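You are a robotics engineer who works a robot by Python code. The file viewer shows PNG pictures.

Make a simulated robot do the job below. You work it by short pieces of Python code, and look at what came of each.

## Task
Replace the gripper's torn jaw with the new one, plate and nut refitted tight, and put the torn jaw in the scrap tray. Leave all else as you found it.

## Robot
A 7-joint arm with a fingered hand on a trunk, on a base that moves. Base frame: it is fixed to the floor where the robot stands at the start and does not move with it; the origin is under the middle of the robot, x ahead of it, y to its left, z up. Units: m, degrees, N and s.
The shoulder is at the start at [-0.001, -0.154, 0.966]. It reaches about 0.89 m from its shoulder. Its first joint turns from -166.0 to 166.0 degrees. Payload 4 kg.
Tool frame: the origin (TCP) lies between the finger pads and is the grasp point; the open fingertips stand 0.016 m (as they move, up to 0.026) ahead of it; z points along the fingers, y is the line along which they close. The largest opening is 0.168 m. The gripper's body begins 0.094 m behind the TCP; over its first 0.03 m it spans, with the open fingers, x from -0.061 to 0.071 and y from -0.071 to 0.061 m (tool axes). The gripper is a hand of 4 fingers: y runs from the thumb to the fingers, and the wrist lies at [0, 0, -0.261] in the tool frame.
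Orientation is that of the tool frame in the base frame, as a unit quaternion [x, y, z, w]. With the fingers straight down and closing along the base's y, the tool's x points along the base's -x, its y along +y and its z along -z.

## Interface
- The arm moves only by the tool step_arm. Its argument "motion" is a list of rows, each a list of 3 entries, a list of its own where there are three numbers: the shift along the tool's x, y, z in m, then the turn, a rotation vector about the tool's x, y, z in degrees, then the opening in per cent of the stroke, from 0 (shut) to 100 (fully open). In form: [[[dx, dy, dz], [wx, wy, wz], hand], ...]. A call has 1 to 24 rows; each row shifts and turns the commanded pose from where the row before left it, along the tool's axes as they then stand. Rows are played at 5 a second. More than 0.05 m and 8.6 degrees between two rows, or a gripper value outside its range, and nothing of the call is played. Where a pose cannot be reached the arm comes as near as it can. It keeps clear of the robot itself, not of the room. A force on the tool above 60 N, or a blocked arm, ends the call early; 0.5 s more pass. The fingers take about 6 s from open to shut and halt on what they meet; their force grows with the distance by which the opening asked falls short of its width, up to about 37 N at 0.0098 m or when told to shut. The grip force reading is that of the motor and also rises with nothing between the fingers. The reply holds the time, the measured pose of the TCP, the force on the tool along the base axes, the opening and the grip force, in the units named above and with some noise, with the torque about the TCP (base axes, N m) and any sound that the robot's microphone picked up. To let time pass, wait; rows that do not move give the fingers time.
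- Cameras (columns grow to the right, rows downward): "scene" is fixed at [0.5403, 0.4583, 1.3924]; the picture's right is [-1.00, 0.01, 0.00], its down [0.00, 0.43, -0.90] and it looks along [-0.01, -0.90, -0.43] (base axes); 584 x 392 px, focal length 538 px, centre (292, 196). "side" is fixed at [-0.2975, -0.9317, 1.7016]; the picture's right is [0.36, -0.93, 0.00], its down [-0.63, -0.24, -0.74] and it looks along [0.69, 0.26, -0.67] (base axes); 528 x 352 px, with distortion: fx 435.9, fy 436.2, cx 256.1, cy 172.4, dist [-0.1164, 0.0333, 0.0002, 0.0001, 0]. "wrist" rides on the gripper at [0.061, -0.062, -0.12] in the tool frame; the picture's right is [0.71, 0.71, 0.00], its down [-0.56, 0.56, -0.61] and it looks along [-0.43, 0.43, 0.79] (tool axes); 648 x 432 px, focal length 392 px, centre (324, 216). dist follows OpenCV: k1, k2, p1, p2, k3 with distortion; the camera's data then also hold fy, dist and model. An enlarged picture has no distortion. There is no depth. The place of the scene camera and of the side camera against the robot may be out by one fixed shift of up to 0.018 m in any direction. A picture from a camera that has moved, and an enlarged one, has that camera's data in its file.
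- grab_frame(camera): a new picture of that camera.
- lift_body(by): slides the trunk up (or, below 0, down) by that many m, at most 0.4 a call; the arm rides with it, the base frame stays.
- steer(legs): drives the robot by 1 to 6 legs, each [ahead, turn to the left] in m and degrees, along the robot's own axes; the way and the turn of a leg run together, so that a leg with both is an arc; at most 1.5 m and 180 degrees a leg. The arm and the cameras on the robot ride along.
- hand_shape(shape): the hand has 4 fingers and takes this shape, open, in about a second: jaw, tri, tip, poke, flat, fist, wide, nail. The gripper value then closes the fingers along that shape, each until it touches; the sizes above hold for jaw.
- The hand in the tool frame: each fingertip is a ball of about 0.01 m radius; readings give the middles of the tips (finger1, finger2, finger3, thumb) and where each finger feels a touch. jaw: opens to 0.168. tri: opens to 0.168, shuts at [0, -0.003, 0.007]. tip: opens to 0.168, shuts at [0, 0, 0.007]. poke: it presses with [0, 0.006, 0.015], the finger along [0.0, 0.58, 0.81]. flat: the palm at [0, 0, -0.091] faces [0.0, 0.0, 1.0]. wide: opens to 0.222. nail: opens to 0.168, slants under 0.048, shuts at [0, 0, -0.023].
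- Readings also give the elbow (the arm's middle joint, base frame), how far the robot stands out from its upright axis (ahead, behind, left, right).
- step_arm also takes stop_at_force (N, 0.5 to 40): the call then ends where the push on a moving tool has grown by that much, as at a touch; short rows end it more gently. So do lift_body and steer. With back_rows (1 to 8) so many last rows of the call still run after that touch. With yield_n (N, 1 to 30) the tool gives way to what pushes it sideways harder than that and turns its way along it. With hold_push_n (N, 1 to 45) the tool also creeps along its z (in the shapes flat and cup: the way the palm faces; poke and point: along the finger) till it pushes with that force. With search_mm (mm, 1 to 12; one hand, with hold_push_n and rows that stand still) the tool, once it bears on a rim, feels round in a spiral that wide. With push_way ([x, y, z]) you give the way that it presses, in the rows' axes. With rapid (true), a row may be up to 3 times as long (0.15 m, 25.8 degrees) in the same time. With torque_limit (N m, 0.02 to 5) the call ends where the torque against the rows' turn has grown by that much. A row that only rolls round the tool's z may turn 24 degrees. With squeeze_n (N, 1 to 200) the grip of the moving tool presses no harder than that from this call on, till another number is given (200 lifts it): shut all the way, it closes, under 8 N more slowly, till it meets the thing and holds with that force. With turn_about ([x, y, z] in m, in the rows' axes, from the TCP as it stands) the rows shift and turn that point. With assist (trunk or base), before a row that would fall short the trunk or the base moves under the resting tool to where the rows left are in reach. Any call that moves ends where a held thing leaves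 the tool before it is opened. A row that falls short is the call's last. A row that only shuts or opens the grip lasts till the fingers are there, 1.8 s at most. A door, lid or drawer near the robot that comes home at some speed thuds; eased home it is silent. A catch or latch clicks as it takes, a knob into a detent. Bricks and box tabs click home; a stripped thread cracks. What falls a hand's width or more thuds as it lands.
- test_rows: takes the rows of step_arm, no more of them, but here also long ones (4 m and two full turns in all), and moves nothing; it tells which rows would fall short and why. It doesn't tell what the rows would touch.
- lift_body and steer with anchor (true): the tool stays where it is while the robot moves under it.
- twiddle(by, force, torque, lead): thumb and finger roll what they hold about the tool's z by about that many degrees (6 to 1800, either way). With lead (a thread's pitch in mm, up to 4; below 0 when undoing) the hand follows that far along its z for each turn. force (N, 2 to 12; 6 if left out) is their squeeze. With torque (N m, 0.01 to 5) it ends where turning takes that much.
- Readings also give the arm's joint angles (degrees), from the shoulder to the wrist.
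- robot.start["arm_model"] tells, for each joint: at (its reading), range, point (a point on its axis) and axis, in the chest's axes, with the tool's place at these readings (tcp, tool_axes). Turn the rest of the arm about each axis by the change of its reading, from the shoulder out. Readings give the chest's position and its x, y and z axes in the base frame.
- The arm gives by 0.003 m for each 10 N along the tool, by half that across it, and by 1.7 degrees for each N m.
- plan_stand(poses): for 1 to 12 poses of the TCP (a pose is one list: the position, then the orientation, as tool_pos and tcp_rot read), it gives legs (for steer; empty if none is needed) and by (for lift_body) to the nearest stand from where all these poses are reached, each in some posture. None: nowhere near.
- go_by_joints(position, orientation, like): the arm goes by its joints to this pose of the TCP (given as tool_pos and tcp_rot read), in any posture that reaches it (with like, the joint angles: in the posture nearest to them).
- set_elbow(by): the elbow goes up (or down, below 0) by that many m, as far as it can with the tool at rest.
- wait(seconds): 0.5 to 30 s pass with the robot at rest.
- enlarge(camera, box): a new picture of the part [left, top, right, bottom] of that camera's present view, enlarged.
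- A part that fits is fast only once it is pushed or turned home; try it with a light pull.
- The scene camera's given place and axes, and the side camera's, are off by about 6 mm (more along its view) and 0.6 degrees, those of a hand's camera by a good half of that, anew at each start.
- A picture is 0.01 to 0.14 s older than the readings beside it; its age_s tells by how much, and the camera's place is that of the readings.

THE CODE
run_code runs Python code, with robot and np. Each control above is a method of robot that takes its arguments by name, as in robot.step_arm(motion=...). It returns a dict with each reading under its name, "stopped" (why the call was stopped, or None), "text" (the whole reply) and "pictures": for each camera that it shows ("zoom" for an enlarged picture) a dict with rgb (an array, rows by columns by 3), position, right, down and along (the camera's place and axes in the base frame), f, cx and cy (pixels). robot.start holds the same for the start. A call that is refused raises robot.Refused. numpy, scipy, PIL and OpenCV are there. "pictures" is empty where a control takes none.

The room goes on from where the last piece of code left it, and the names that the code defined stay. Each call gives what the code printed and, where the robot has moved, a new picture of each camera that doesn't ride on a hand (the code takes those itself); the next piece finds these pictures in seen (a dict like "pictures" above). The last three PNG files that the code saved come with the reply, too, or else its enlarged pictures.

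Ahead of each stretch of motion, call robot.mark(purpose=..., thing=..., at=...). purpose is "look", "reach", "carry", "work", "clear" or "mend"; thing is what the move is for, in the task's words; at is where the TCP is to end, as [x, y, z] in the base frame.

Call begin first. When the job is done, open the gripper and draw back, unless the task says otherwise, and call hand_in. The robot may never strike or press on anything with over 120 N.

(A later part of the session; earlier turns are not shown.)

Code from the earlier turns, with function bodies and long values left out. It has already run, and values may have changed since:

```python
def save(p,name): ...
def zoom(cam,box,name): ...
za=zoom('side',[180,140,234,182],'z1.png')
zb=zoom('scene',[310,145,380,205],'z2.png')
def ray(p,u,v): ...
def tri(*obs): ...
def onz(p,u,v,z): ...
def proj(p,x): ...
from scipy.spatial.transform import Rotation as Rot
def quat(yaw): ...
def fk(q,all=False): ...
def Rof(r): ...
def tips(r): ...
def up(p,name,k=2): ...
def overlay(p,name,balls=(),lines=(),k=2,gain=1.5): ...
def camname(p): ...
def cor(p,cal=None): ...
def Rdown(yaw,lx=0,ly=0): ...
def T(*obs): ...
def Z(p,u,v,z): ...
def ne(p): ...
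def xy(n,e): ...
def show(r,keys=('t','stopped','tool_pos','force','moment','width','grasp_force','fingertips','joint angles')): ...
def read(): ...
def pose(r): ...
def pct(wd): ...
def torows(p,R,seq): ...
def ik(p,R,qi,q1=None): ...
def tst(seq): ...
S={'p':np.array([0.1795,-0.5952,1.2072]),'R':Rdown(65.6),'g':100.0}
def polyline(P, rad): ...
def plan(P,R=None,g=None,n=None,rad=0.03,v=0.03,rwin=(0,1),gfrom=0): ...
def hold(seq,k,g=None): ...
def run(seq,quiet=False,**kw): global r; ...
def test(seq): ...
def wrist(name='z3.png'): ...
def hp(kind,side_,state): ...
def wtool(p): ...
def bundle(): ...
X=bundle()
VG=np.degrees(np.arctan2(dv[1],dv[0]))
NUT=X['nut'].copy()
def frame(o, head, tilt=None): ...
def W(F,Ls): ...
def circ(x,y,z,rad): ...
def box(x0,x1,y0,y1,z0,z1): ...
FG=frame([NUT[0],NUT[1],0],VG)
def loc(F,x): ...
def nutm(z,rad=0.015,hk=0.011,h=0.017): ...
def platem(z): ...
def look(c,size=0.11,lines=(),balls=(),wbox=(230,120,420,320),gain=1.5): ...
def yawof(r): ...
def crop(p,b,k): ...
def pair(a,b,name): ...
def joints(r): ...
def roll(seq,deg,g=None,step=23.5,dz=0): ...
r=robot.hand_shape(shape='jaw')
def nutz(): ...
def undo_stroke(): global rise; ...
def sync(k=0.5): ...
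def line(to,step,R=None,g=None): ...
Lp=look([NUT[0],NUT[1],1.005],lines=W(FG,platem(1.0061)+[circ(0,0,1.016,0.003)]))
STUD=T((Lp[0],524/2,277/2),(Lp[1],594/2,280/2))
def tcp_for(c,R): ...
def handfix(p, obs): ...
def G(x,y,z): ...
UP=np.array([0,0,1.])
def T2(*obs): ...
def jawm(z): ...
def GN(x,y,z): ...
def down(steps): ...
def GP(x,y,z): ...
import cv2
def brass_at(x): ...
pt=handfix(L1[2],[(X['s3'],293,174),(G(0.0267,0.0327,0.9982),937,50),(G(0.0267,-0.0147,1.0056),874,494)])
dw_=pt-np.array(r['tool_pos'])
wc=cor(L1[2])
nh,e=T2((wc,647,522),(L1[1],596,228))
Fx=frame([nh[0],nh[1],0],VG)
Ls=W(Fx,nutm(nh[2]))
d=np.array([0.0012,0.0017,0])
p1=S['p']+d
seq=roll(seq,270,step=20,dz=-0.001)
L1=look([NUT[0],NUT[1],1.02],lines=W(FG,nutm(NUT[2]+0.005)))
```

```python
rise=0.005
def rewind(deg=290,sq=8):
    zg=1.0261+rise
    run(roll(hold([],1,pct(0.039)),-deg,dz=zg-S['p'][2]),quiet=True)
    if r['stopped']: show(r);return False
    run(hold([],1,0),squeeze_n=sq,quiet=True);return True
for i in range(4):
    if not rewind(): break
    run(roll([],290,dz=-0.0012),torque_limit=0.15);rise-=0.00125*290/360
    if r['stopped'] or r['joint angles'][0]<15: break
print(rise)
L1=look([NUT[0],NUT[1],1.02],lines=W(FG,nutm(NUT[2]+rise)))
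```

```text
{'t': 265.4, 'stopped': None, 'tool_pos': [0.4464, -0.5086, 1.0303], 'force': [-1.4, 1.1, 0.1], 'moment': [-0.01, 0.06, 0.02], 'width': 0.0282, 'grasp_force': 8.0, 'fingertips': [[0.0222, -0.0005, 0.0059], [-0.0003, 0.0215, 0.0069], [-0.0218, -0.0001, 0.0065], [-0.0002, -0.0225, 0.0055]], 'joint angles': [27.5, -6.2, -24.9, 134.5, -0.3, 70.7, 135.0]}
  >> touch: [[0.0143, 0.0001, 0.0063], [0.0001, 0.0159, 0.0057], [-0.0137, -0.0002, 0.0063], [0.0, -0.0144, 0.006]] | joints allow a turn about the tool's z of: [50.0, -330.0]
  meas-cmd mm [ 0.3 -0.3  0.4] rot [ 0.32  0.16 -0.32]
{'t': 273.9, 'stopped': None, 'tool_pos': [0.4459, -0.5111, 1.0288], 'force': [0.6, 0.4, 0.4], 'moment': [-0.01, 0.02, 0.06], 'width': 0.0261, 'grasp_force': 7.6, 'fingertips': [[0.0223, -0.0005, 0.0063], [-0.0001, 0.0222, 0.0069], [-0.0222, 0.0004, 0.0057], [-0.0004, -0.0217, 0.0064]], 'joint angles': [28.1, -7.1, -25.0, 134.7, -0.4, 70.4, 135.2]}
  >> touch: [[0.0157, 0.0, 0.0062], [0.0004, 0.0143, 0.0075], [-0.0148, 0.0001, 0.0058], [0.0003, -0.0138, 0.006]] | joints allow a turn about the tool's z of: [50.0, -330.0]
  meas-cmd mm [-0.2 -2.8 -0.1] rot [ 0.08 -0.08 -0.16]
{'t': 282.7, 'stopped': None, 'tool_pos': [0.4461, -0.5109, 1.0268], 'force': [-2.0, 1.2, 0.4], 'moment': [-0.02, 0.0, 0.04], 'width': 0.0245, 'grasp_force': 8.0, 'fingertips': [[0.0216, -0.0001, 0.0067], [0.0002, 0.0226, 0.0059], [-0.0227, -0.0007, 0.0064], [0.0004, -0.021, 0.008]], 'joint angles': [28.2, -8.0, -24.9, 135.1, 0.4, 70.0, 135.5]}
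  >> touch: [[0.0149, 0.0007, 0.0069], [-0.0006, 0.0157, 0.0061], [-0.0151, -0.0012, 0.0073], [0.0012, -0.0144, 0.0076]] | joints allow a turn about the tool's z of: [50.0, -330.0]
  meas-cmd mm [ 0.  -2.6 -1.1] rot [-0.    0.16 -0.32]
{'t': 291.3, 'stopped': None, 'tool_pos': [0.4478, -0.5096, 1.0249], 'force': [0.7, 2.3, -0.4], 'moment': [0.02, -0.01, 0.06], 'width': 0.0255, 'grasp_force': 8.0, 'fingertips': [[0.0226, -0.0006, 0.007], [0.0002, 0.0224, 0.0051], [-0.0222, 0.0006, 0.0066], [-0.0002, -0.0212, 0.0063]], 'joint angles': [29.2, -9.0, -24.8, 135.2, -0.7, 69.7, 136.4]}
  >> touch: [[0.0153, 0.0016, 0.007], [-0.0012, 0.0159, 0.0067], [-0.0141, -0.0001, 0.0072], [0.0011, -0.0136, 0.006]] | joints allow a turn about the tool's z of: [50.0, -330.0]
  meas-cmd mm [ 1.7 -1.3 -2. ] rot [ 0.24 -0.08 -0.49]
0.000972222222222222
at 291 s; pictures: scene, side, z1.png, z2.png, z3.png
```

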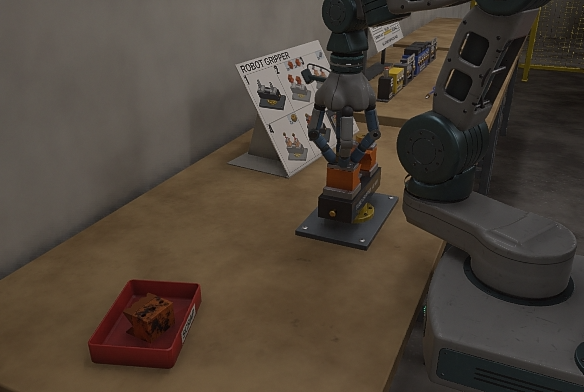

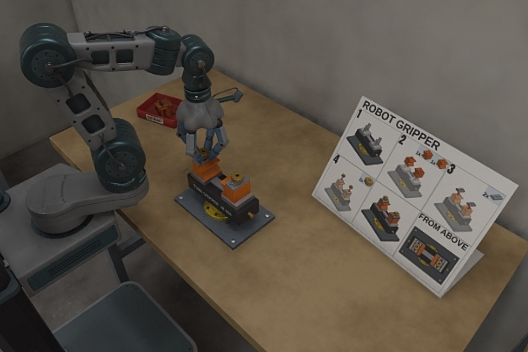

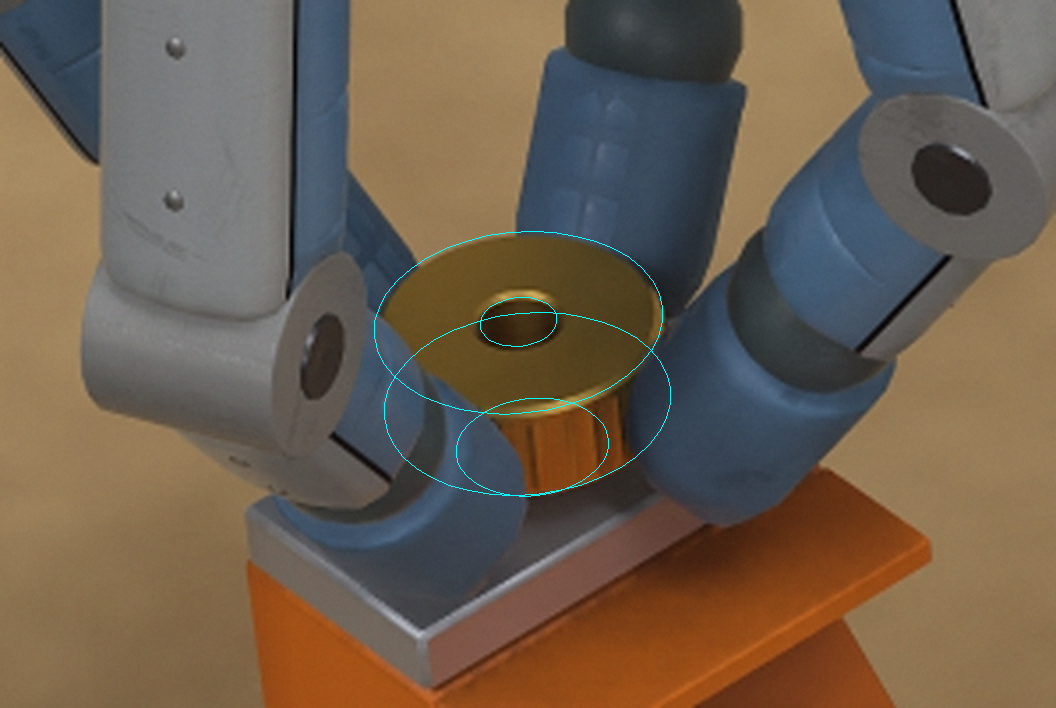

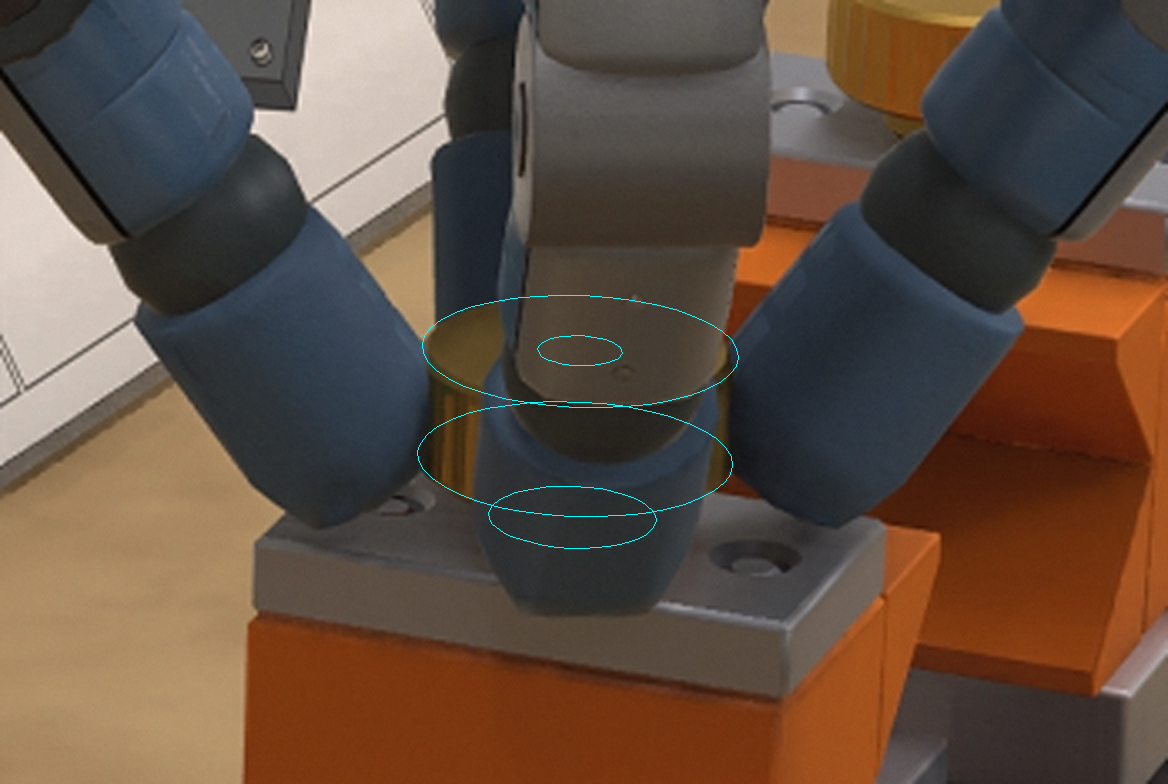

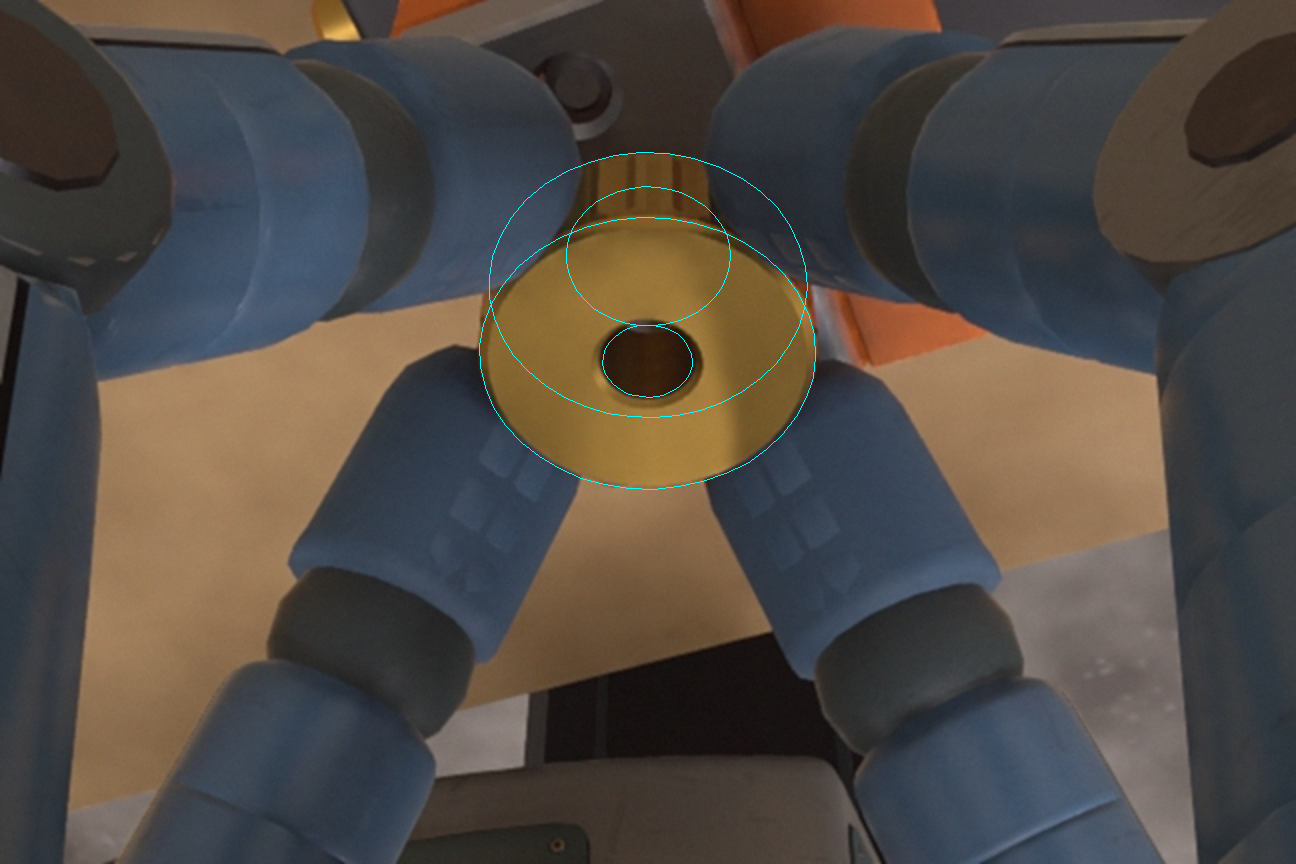

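```python
S['p'][2]-=0.0013   # the hand stands lower than tracked
rise=0.0012
rewind(300,sq=20)
y0=yawof(r);print('start yaw',y0)
seq=roll([],200,dz=-0.0007)
p_,R_,g_=seq[-1]
seq+=[(p_-UP*0.00125*a/360,R_*Rot.from_rotvec([0,0,np.radians(a)]),g_) for a in np.cumsum([9,8,7,7,6,6,6,6,6,6,6,6,6,6])]
run(seq,torque_limit=0.25);print('yaw',yawof(r),'turned',(y0-yawof(r))%360)
L1=look([NUT[0],NUT[1],1.02],lines=W(FG,nutm(NUT[2])))
```

```text
start yaw 119.9067320657453
{'t': 302.1, 'stopped': None, 'tool_pos': [0.4465, -0.5116, 1.0267], 'force': [1.5, 1.4, 0.5], 'moment': [-0.01, 0.02, 0.04], 'width': 0.0256, 'grasp_force': 19.2, 'fingertips': [[0.0211, -0.0006, 0.0058], [-0.0002, 0.022, 0.0056], [-0.0219, 0.0004, 0.0067], [0.0001, -0.0215, 0.0064]], 'joint angles': [31.0, -12.5, -24.6, 134.8, -0.1, 69.9, 128.6]}
  >> touch: [[0.0152, -0.0001, 0.0057], [-0.0005, 0.0146, 0.006], [-0.0161, -0.0002, 0.0058], [0.0, -0.014, 0.0061]] | joints allow a turn about the tool's z of: [60.0, -320.0]
  meas-cmd mm [ 0.4 -3.3  0.4] rot [ 0.07  0.09 -0.24]
yaw -171.23982245579583 turned 291.14655452154113
at 302 s; pictures: scene, side, z1.png, z2.png, z3.png
```

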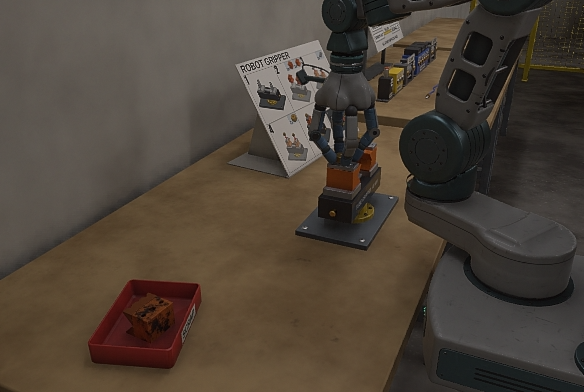

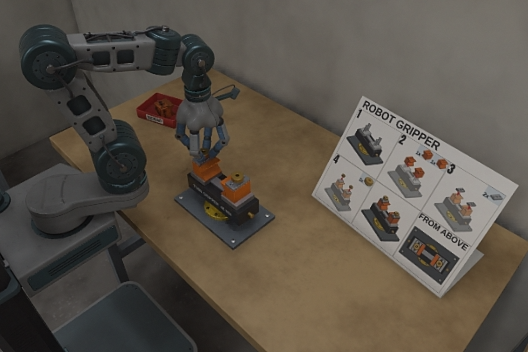

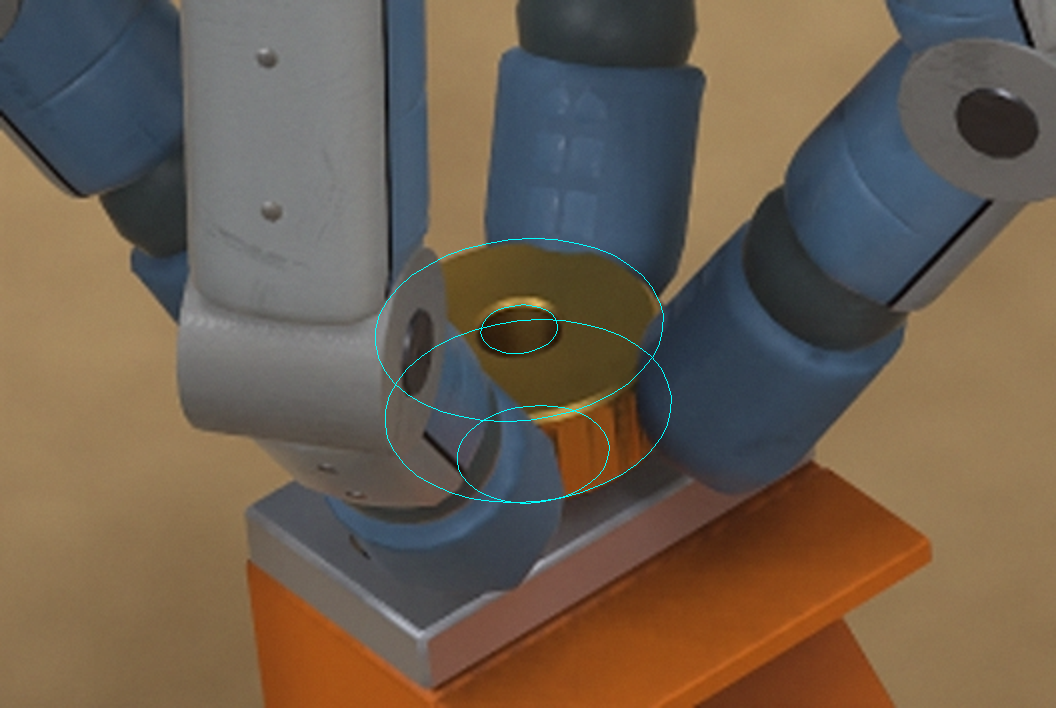

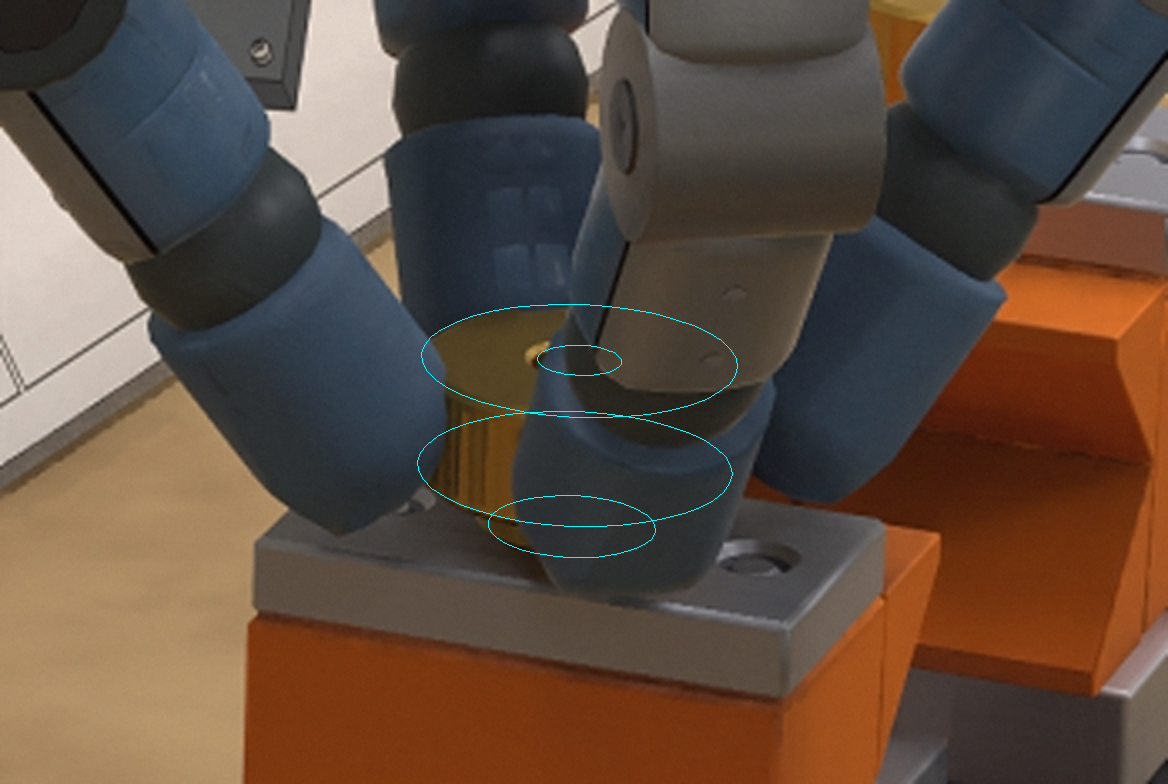

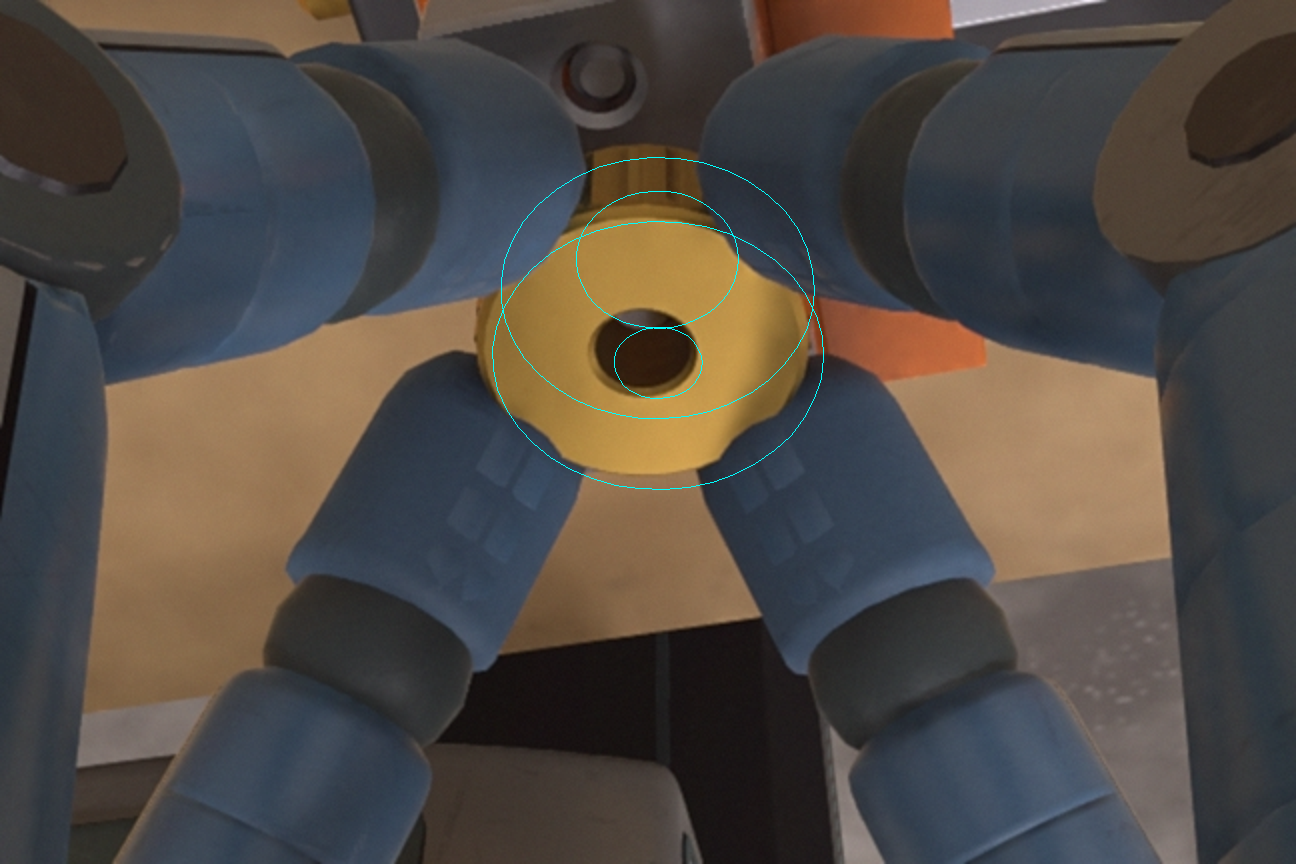

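```python
def turn(steps): return [(S['p'].copy(),S['R']*Rot.from_rotvec([0,0,np.radians(a)]),S['g']) for a in np.cumsum(steps)]
pkeep=S['p'].copy()
run(turn([3]*15),torque_limit=0.3);S['p']=pkeep.copy();print('yaw',yawof(r),'turned',(y0-yawof(r))%360)
L1=look([NUT[0],NUT[1],1.02],lines=W(FG,nutm(NUT[2])))
```

```text
{'t': 306.5, 'stopped': None, 'tool_pos': [0.4458, -0.511, 1.0267], 'force': [-0.4, 0.5, 0.0], 'moment': [0.01, 0.01, 0.0], 'width': 0.0258, 'grasp_force': 14.5, 'fingertips': [[0.0211, -0.0006, 0.0058], [-0.0002, 0.022, 0.0056], [-0.0206, -0.0007, 0.0062], [0.0004, -0.0201, 0.0061]], 'joint angles': [21.9, 3.8, -24.8, 135.0, 0.2, 69.9, 165.8]}
  >> touch: [[0.0147, 0.0008, 0.0059], [0.0002, 0.0162, 0.0064], [-0.0147, 0.0002, 0.0056], [0.0002, -0.0139, 0.0061]] | joints allow a turn about the tool's z of: [10.0, -360.0]
  meas-cmd mm [-0.3 -2.7  0.4] rot [0.05 0.15 0.  ]
yaw 144.00124205346734 turned 335.90549001227794
at 306 s; pictures: scene, side, z1.png, z2.png, z3.png
```

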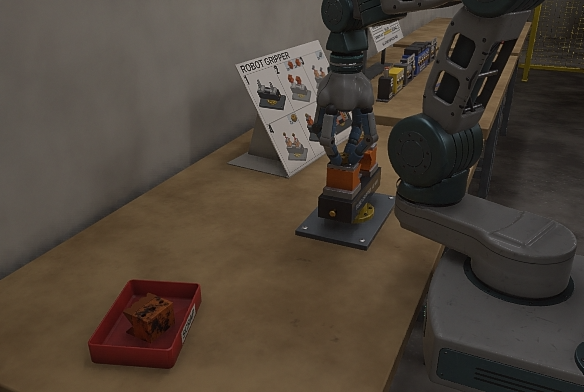

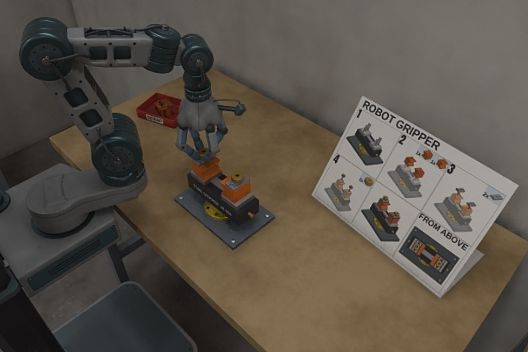

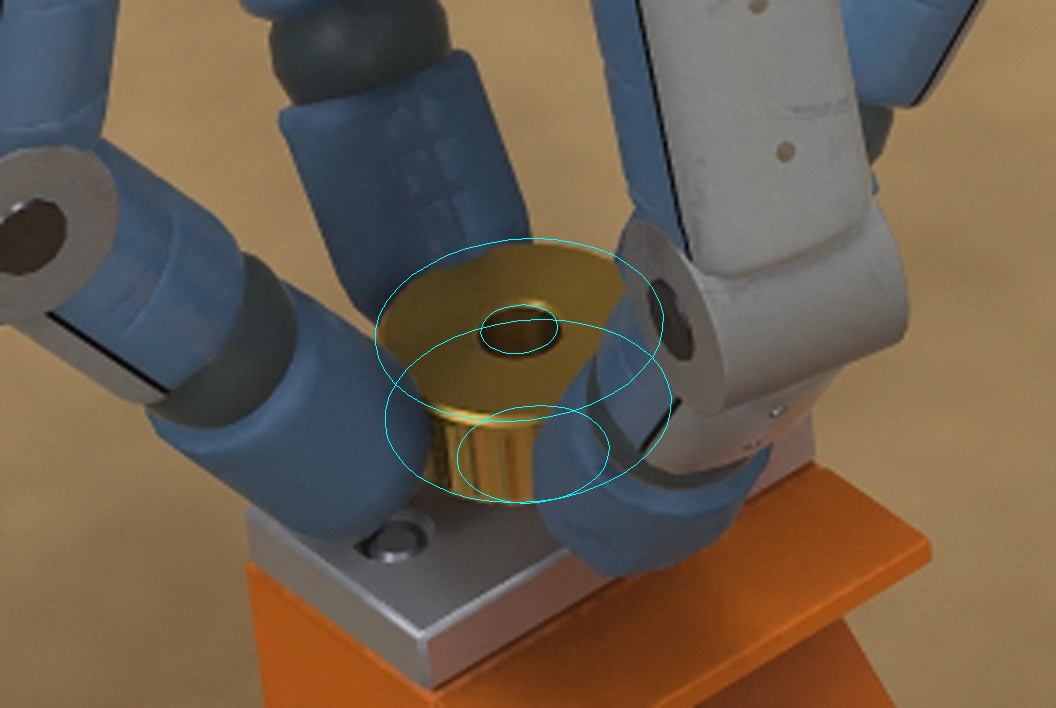

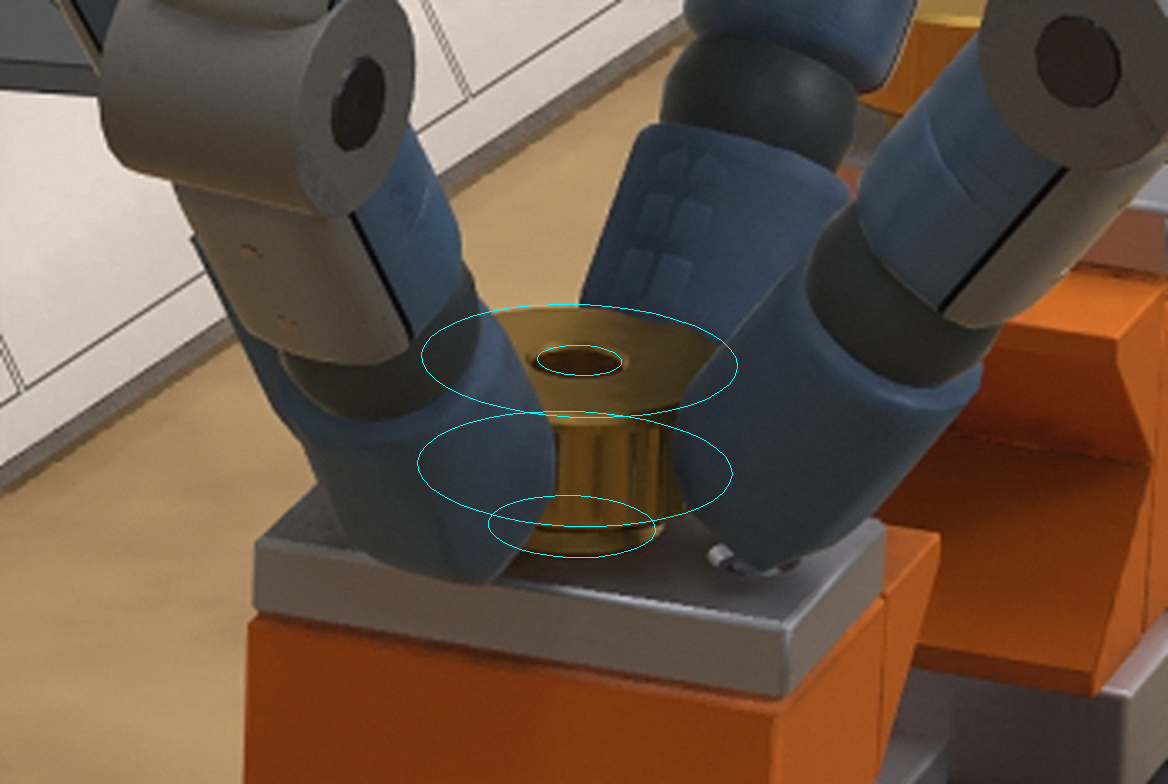

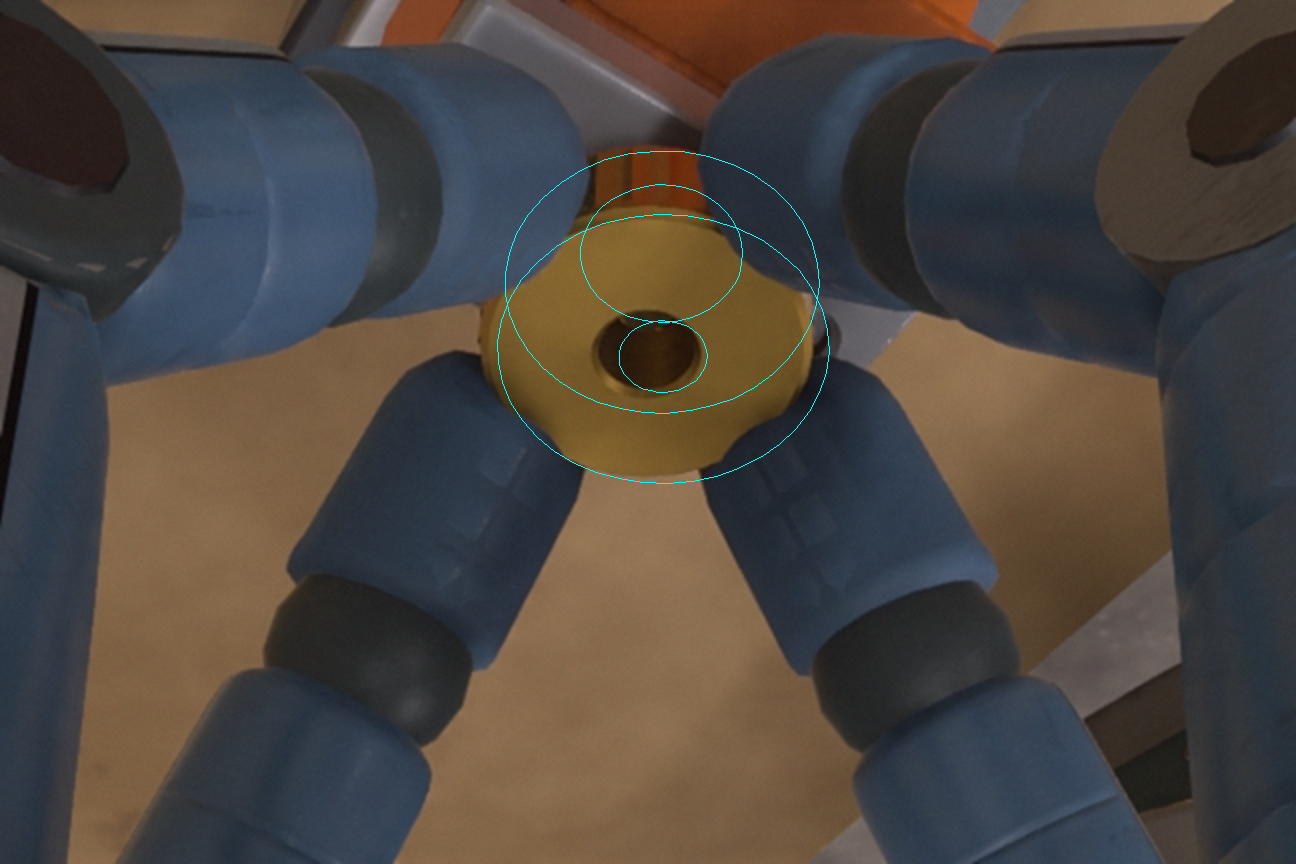

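```python
def compare():
    a=robot.enlarge(camera='side',box=[180,140,234,182])['pictures']['zoom'];b=robot.enlarge(camera='scene',box=[310,145,380,205])['pictures']['zoom']
    pair(crop(za,(170,55,310,185),4),crop(a,(170,55,310,185),4),'z1.png');pair(crop(zb,(215,35,355,185),4),crop(b,(215,35,355,185),4),'z2.png')
    def reg(p,q,bx):
        g=lambda x:cv2.GaussianBlur(np.log(cv2.cvtColor(x['rgb'],cv2.COLOR_RGB2GRAY).astype('float32')+8),(0,0),0.8)
        A,B=g(p),g(q);A=cv2.Sobel(A,-1,0,1);B=cv2.Sobel(B,-1,0,1)
        m=cv2.matchTemplate(B[bx[1]-4:bx[3]+4,bx[0]:bx[2]],A[bx[1]:bx[3],bx[0]:bx[2]],cv2.TM_CCOEFF_NORMED)[:,0];i=int(np.clip(m.argmax(),1,7))
        return round(float(i-4+0.5*(m[i-1]-m[i+1])/(m[i-1]-2*m[i]+m[i+1])),2),round(float(m[i]),2)
    print('px down: side hole',reg(za,a,(220,84,252,110)),'scene hole',reg(zb,b,(264,56,298,75)),'scene plate edge',reg(zb,b,(290,138,345,155)),' (2.5 and 3.2 px/mm)')
compare()
```

```text
px down: side hole (-0.05, 0.95) scene hole (-0.18, 0.93) scene plate edge (0.45, 0.86)  (2.5 and 3.2 px/mm)
at 306 s; pictures: z1.png, z2.png
```

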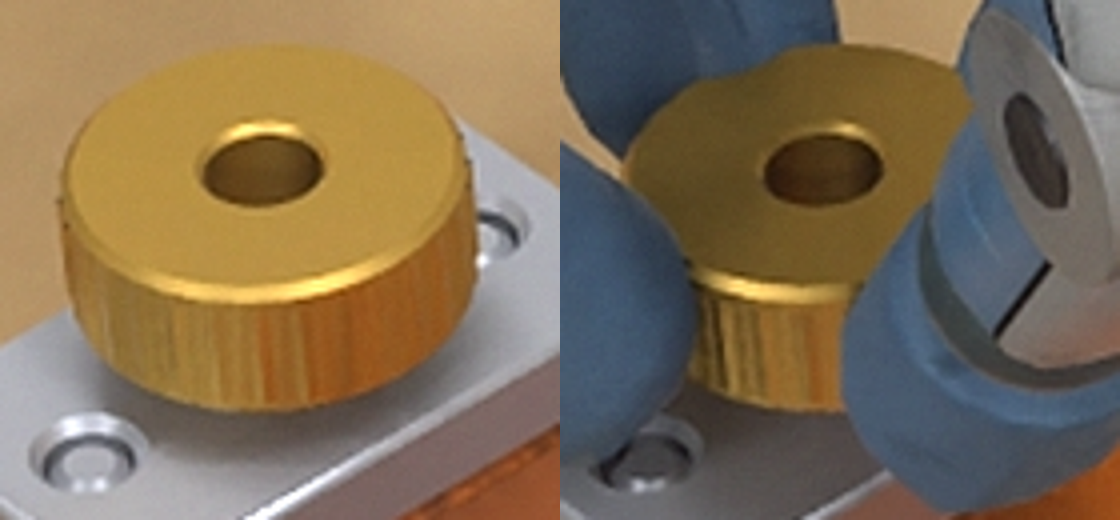

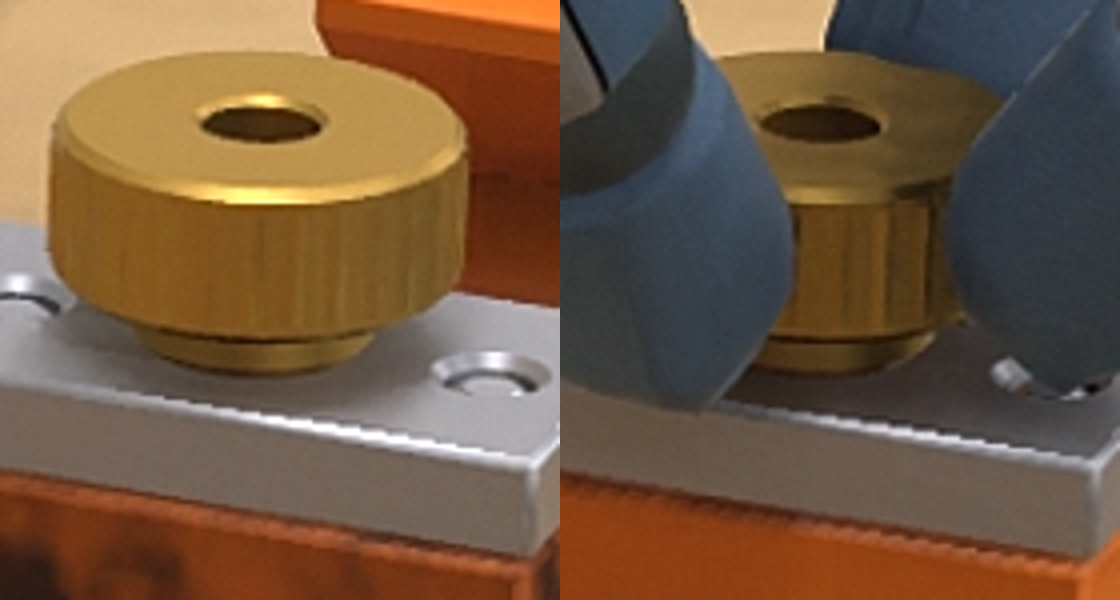

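```python
rise=0.0
rewind(130,sq=25)
y0=yawof(r);print('start yaw',y0,r['grasp_force'],r['moment'])
pkeep=S['p'].copy()
run(turn([4]*24),torque_limit=0.3);S['p']=pkeep.copy();print('yaw',yawof(r),'turned',(y0-yawof(r))%360)
compare()
```

```text
start yaw -86.21630940829324 19.8 [0.0, -0.01, 0.02]
{'t': 316.5, 'stopped': None, 'tool_pos': [0.4467, -0.5106, 1.0272], 'force': [-3.9, -2.5, 0.1], 'moment': [0.0, 0.03, 0.22], 'width': 0.0273, 'grasp_force': 25.2, 'fingertips': [[0.0196, -0.0001, 0.0055], [0.0006, 0.021, 0.0065], [-0.0219, 0.0002, 0.0067], [-0.0006, -0.0211, 0.0062]], 'joint angles': [26.7, -4.5, -24.8, 135.1, -0.2, 70.0, 135.4]}
  >> touch: [[0.0138, 0.0006, 0.006], [-0.0009, 0.0148, 0.0065], [-0.0161, -0.0005, 0.0059], [0.0013, -0.0146, 0.006]] | joints allow a turn about the tool's z of: [50.0, -330.0]
  meas-cmd mm [ 0.6 -2.3  1.1] rot [0.24 0.08 0.22]
yaw 178.21742724328274 turned 95.566263348424
px down: side hole (0.82, 0.95) scene hole (-3.11, 0.1) scene plate edge (1.18, 0.84)  (2.5 and 3.2 px/mm)
at 317 s; pictures: scene, side, z1.png, z2.png
```

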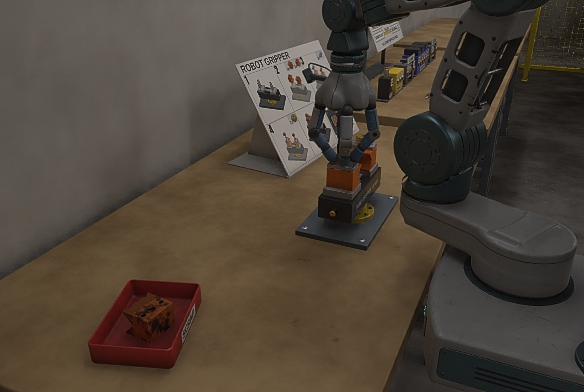

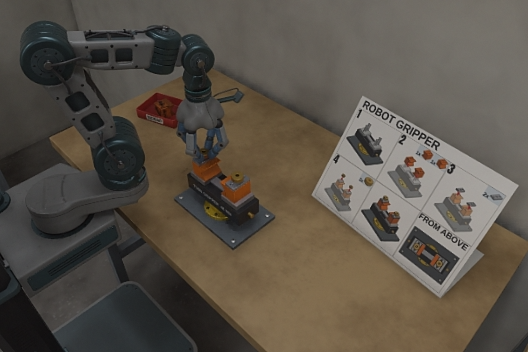

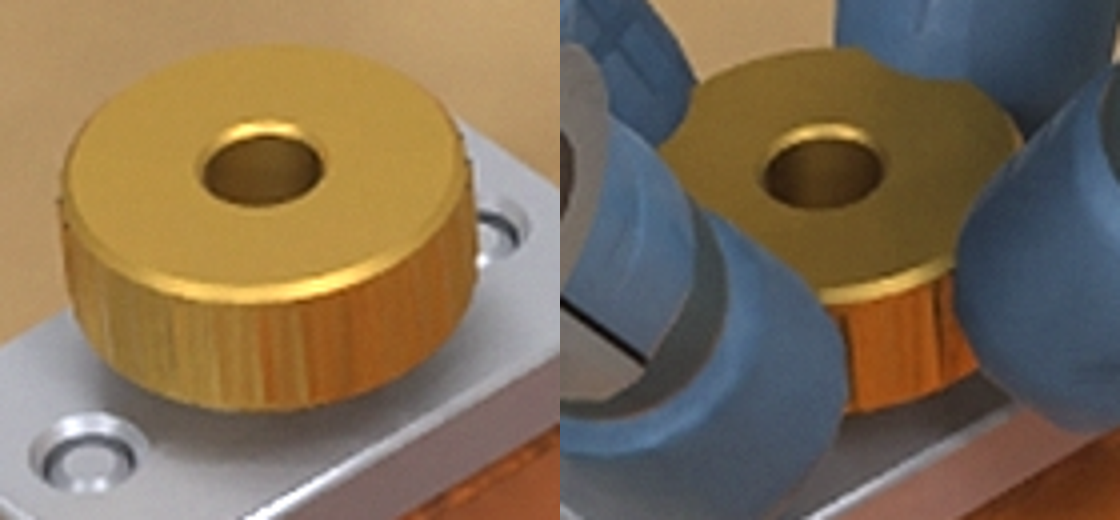

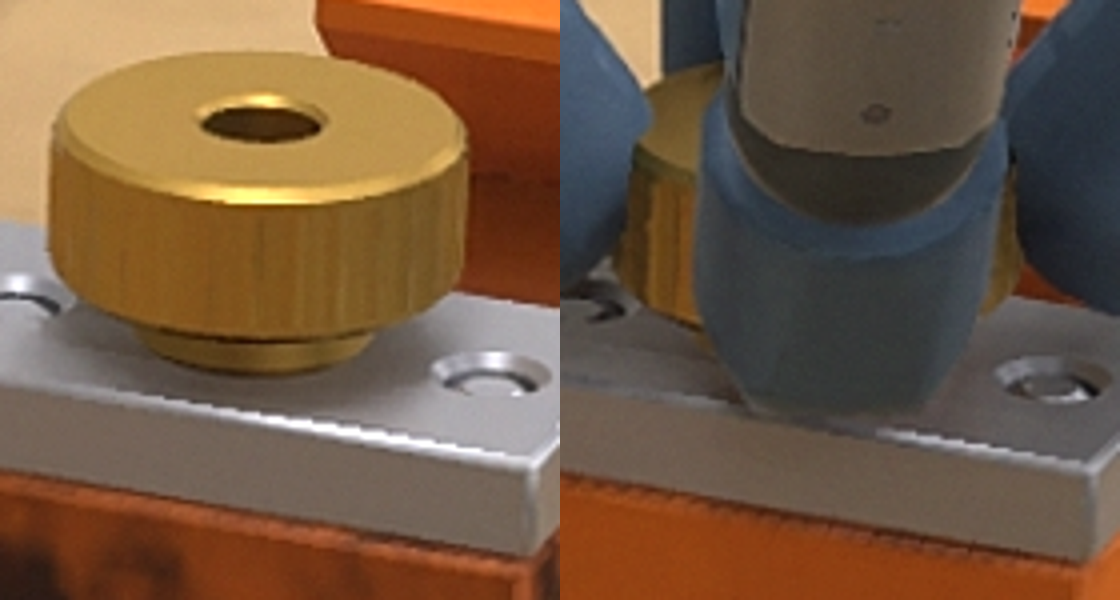

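```python
w0=robot.enlarge(camera='wrist',box=[270,150,380,260])['pictures']['zoom']
for i in range(4):
    m0=r['moment'][2]
    run(turn([2]*4),torque_limit=float(max(0.08,0.55-m0)),quiet=True);S['p']=pkeep.copy()
    print(round((y0-yawof(r))%360,1),r['moment'],r['force'],r['grasp_force'],r['stopped'],[l for l in r['text'].split('\n') if 'sound' in l or 'heard' in l])
    if r['stopped'] or r['moment'][2]>0.47: break
show(r);compare()
w1=robot.enlarge(camera='wrist',box=[270,150,380,260])['pictures']['zoom'];pair(crop(w0,(0,0,648,432),1),crop(w1,(0,0,648,432),1),'z3.png')
```

```text
103.3 [-0.01, 0.05, 0.28] [-3.6, -3.8, 0.4] 24.5 None []
111.2 [-0.02, 0.02, 0.37] [-6.4, -2.9, -0.2] 25.0 None []
119.1 [0.01, 0.03, 0.5] [-4.2, -3.6, 0.3] 24.9 None []
{'t': 320.6, 'stopped': None, 'tool_pos': [0.4463, -0.5105, 1.0272], 'force': [-4.2, -3.6, 0.3], 'moment': [0.01, 0.03, 0.5], 'width': 0.0272, 'grasp_force': 24.9, 'fingertips': [[0.0196, -0.0001, 0.0055], [0.0006, 0.021, 0.0065], [-0.0219, 0.0002, 0.0067], [-0.0006, -0.0211, 0.0062]], 'joint angles': [23.2, 1.7, -25.0, 135.2, 0.0, 70.0, 156.0]}
  >> touch: [[0.0141, 0.0008, 0.0054], [-0.0006, 0.0149, 0.0058], [-0.0161, -0.0005, 0.006], [-0.0002, -0.0144, 0.0061]] | joints allow a turn about the tool's z of: [20.0, -350.0]
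px down: side hole (0.74, 0.78) scene hole (1.24, 0.42) scene plate edge (1.4, 0.89)  (2.5 and 3.2 px/mm)
at 321 s; pictures: scene, side, z1.png, z2.png, z3.png
```

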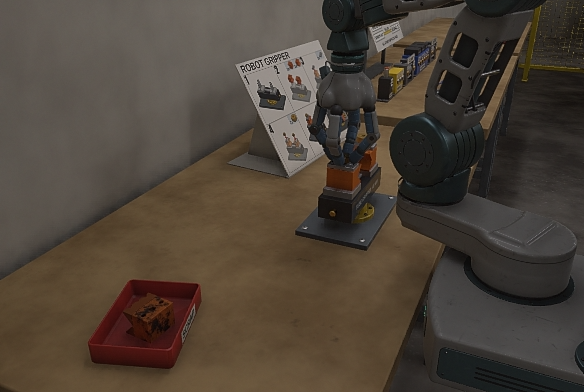

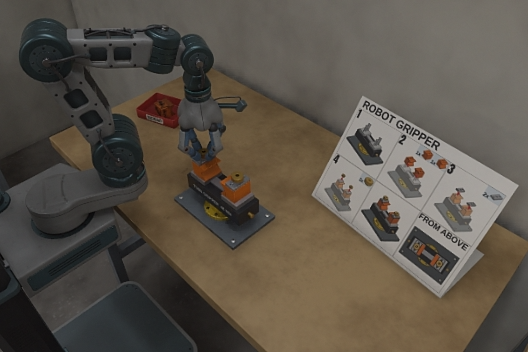

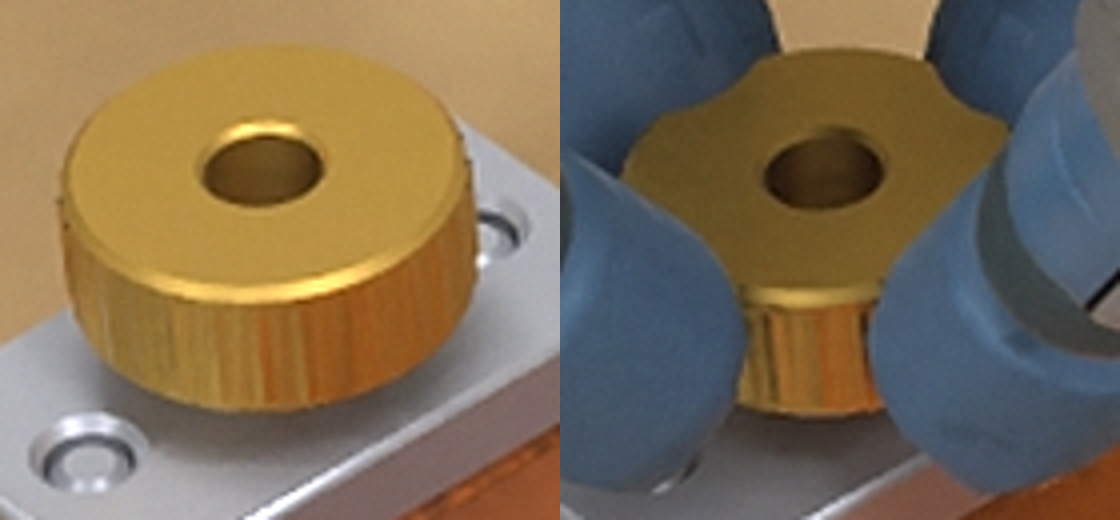

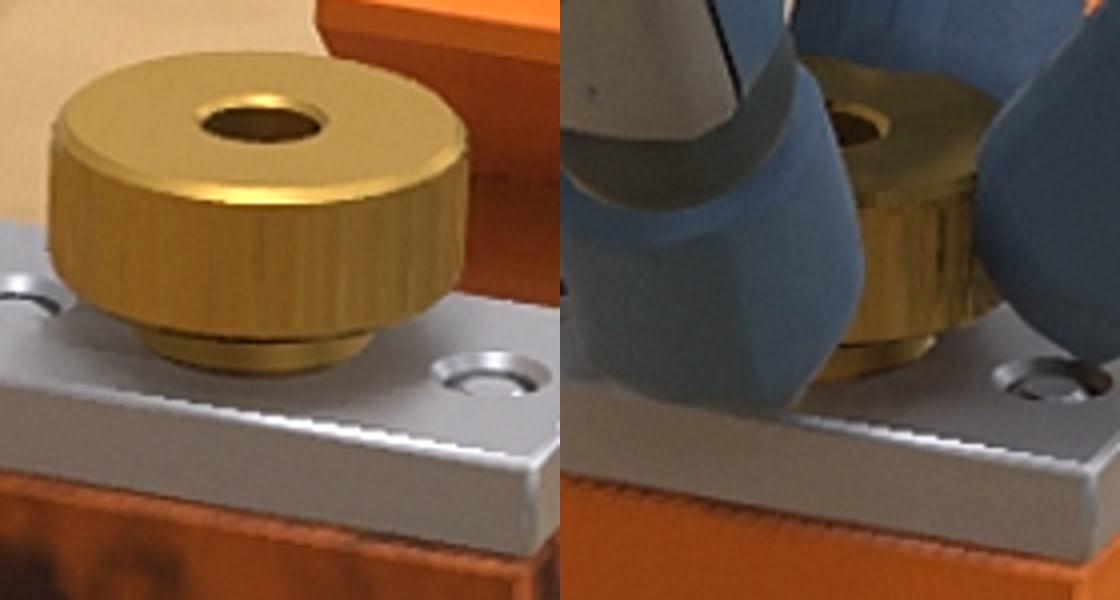

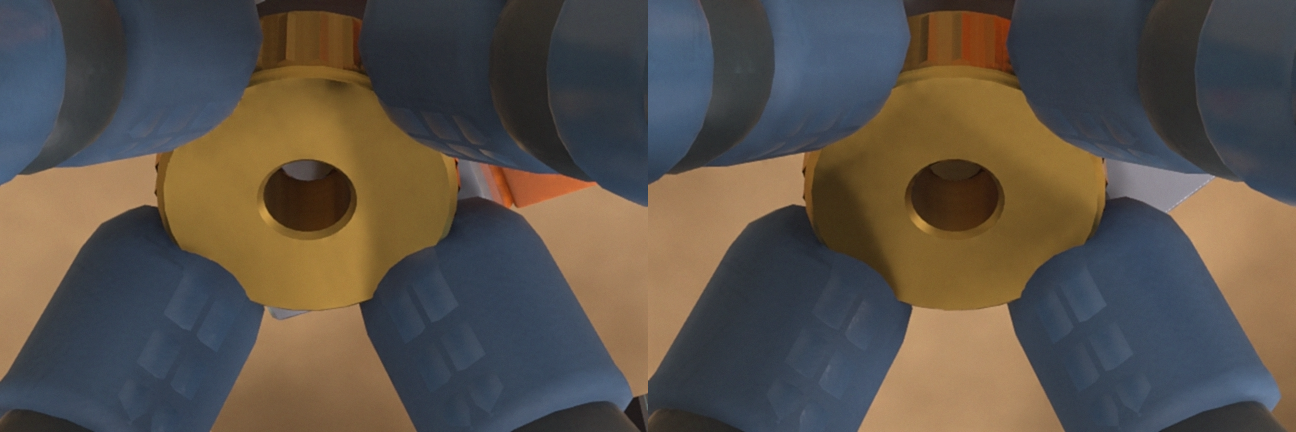

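```python
run(turn([2.5]*4),torque_limit=0.2);S['p']=pkeep.copy();print(round((y0-yawof(r))%360,1))
w0=robot.enlarge(camera='wrist',box=[270,150,380,260])['pictures']['zoom']
PEND=np.r_[xy(0.19,-0.27),1.14]
robot.mark(purpose='clear',thing='nut, tightened',at=[float(v) for v in PEND])
run(hold([],1,pct(0.045)))
w1=robot.enlarge(camera='wrist',box=[270,150,380,260])['pictures']['zoom']
compare();pair(crop(w0,(0,0,648,432),1),crop(w1,(0,0,648,432),1),'z3.png')
```

```text
{'t': 321.9, 'stopped': None, 'tool_pos': [0.4449, -0.5107, 1.0265], 'force': [-6.7, -2.2, -1.0], 'moment': [0.05, -0.01, 0.62], 'width': 0.0268, 'grasp_force': 25.0, 'fingertips': [[0.0196, -0.0001, 0.0055], [0.0006, 0.021, 0.0065], [-0.0219, 0.0002, 0.0067], [-0.0006, -0.0211, 0.0062]], 'joint angles': [21.2, 4.9, -24.9, 135.1, 0.5, 70.0, 164.1]}
  >> touch: [[0.0141, -0.0006, 0.0059], [-0.0007, 0.0161, 0.0062], [-0.0164, -0.0005, 0.0056], [-0.0015, -0.0151, 0.006]] | joints allow a turn about the tool's z of: [10.0, -360.0]
  meas-cmd mm [-1.2 -2.4  0.4] rot [0.05 0.15 0.92]
128.9
{'t': 323.8, 'stopped': None, 'tool_pos': [0.4449, -0.5108, 1.0263], 'force': [-0.1, -0.5, -0.4], 'moment': [0.0, 0.0, -0.02], 'width': 0.0463, 'grasp_force': 0.0, 'fingertips': [[0.0321, -0.0004, 0.007], [-0.0002, 0.0325, 0.0052], [-0.0318, 0.0006, 0.006], [-0.0005, -0.0323, 0.0062]], 'joint angles': [21.5, 4.8, -24.9, 135.2, 0.3, 70.0, 163.3]}
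  >> mean force: [-0.66, -0.45, 0.63] | joints allow a turn about the tool's z of: [10.0, -360.0]
  meas-cmd mm [-1.2 -2.5  0.2] rot [0.1  0.05 1.79]
px down: side hole (0.25, 0.94) scene hole (0.24, 0.93) scene plate edge (0.88, 0.92)  (2.5 and 3.2 px/mm)
at 324 s; pictures: scene, side, z1.png, z2.png, z3.png
```

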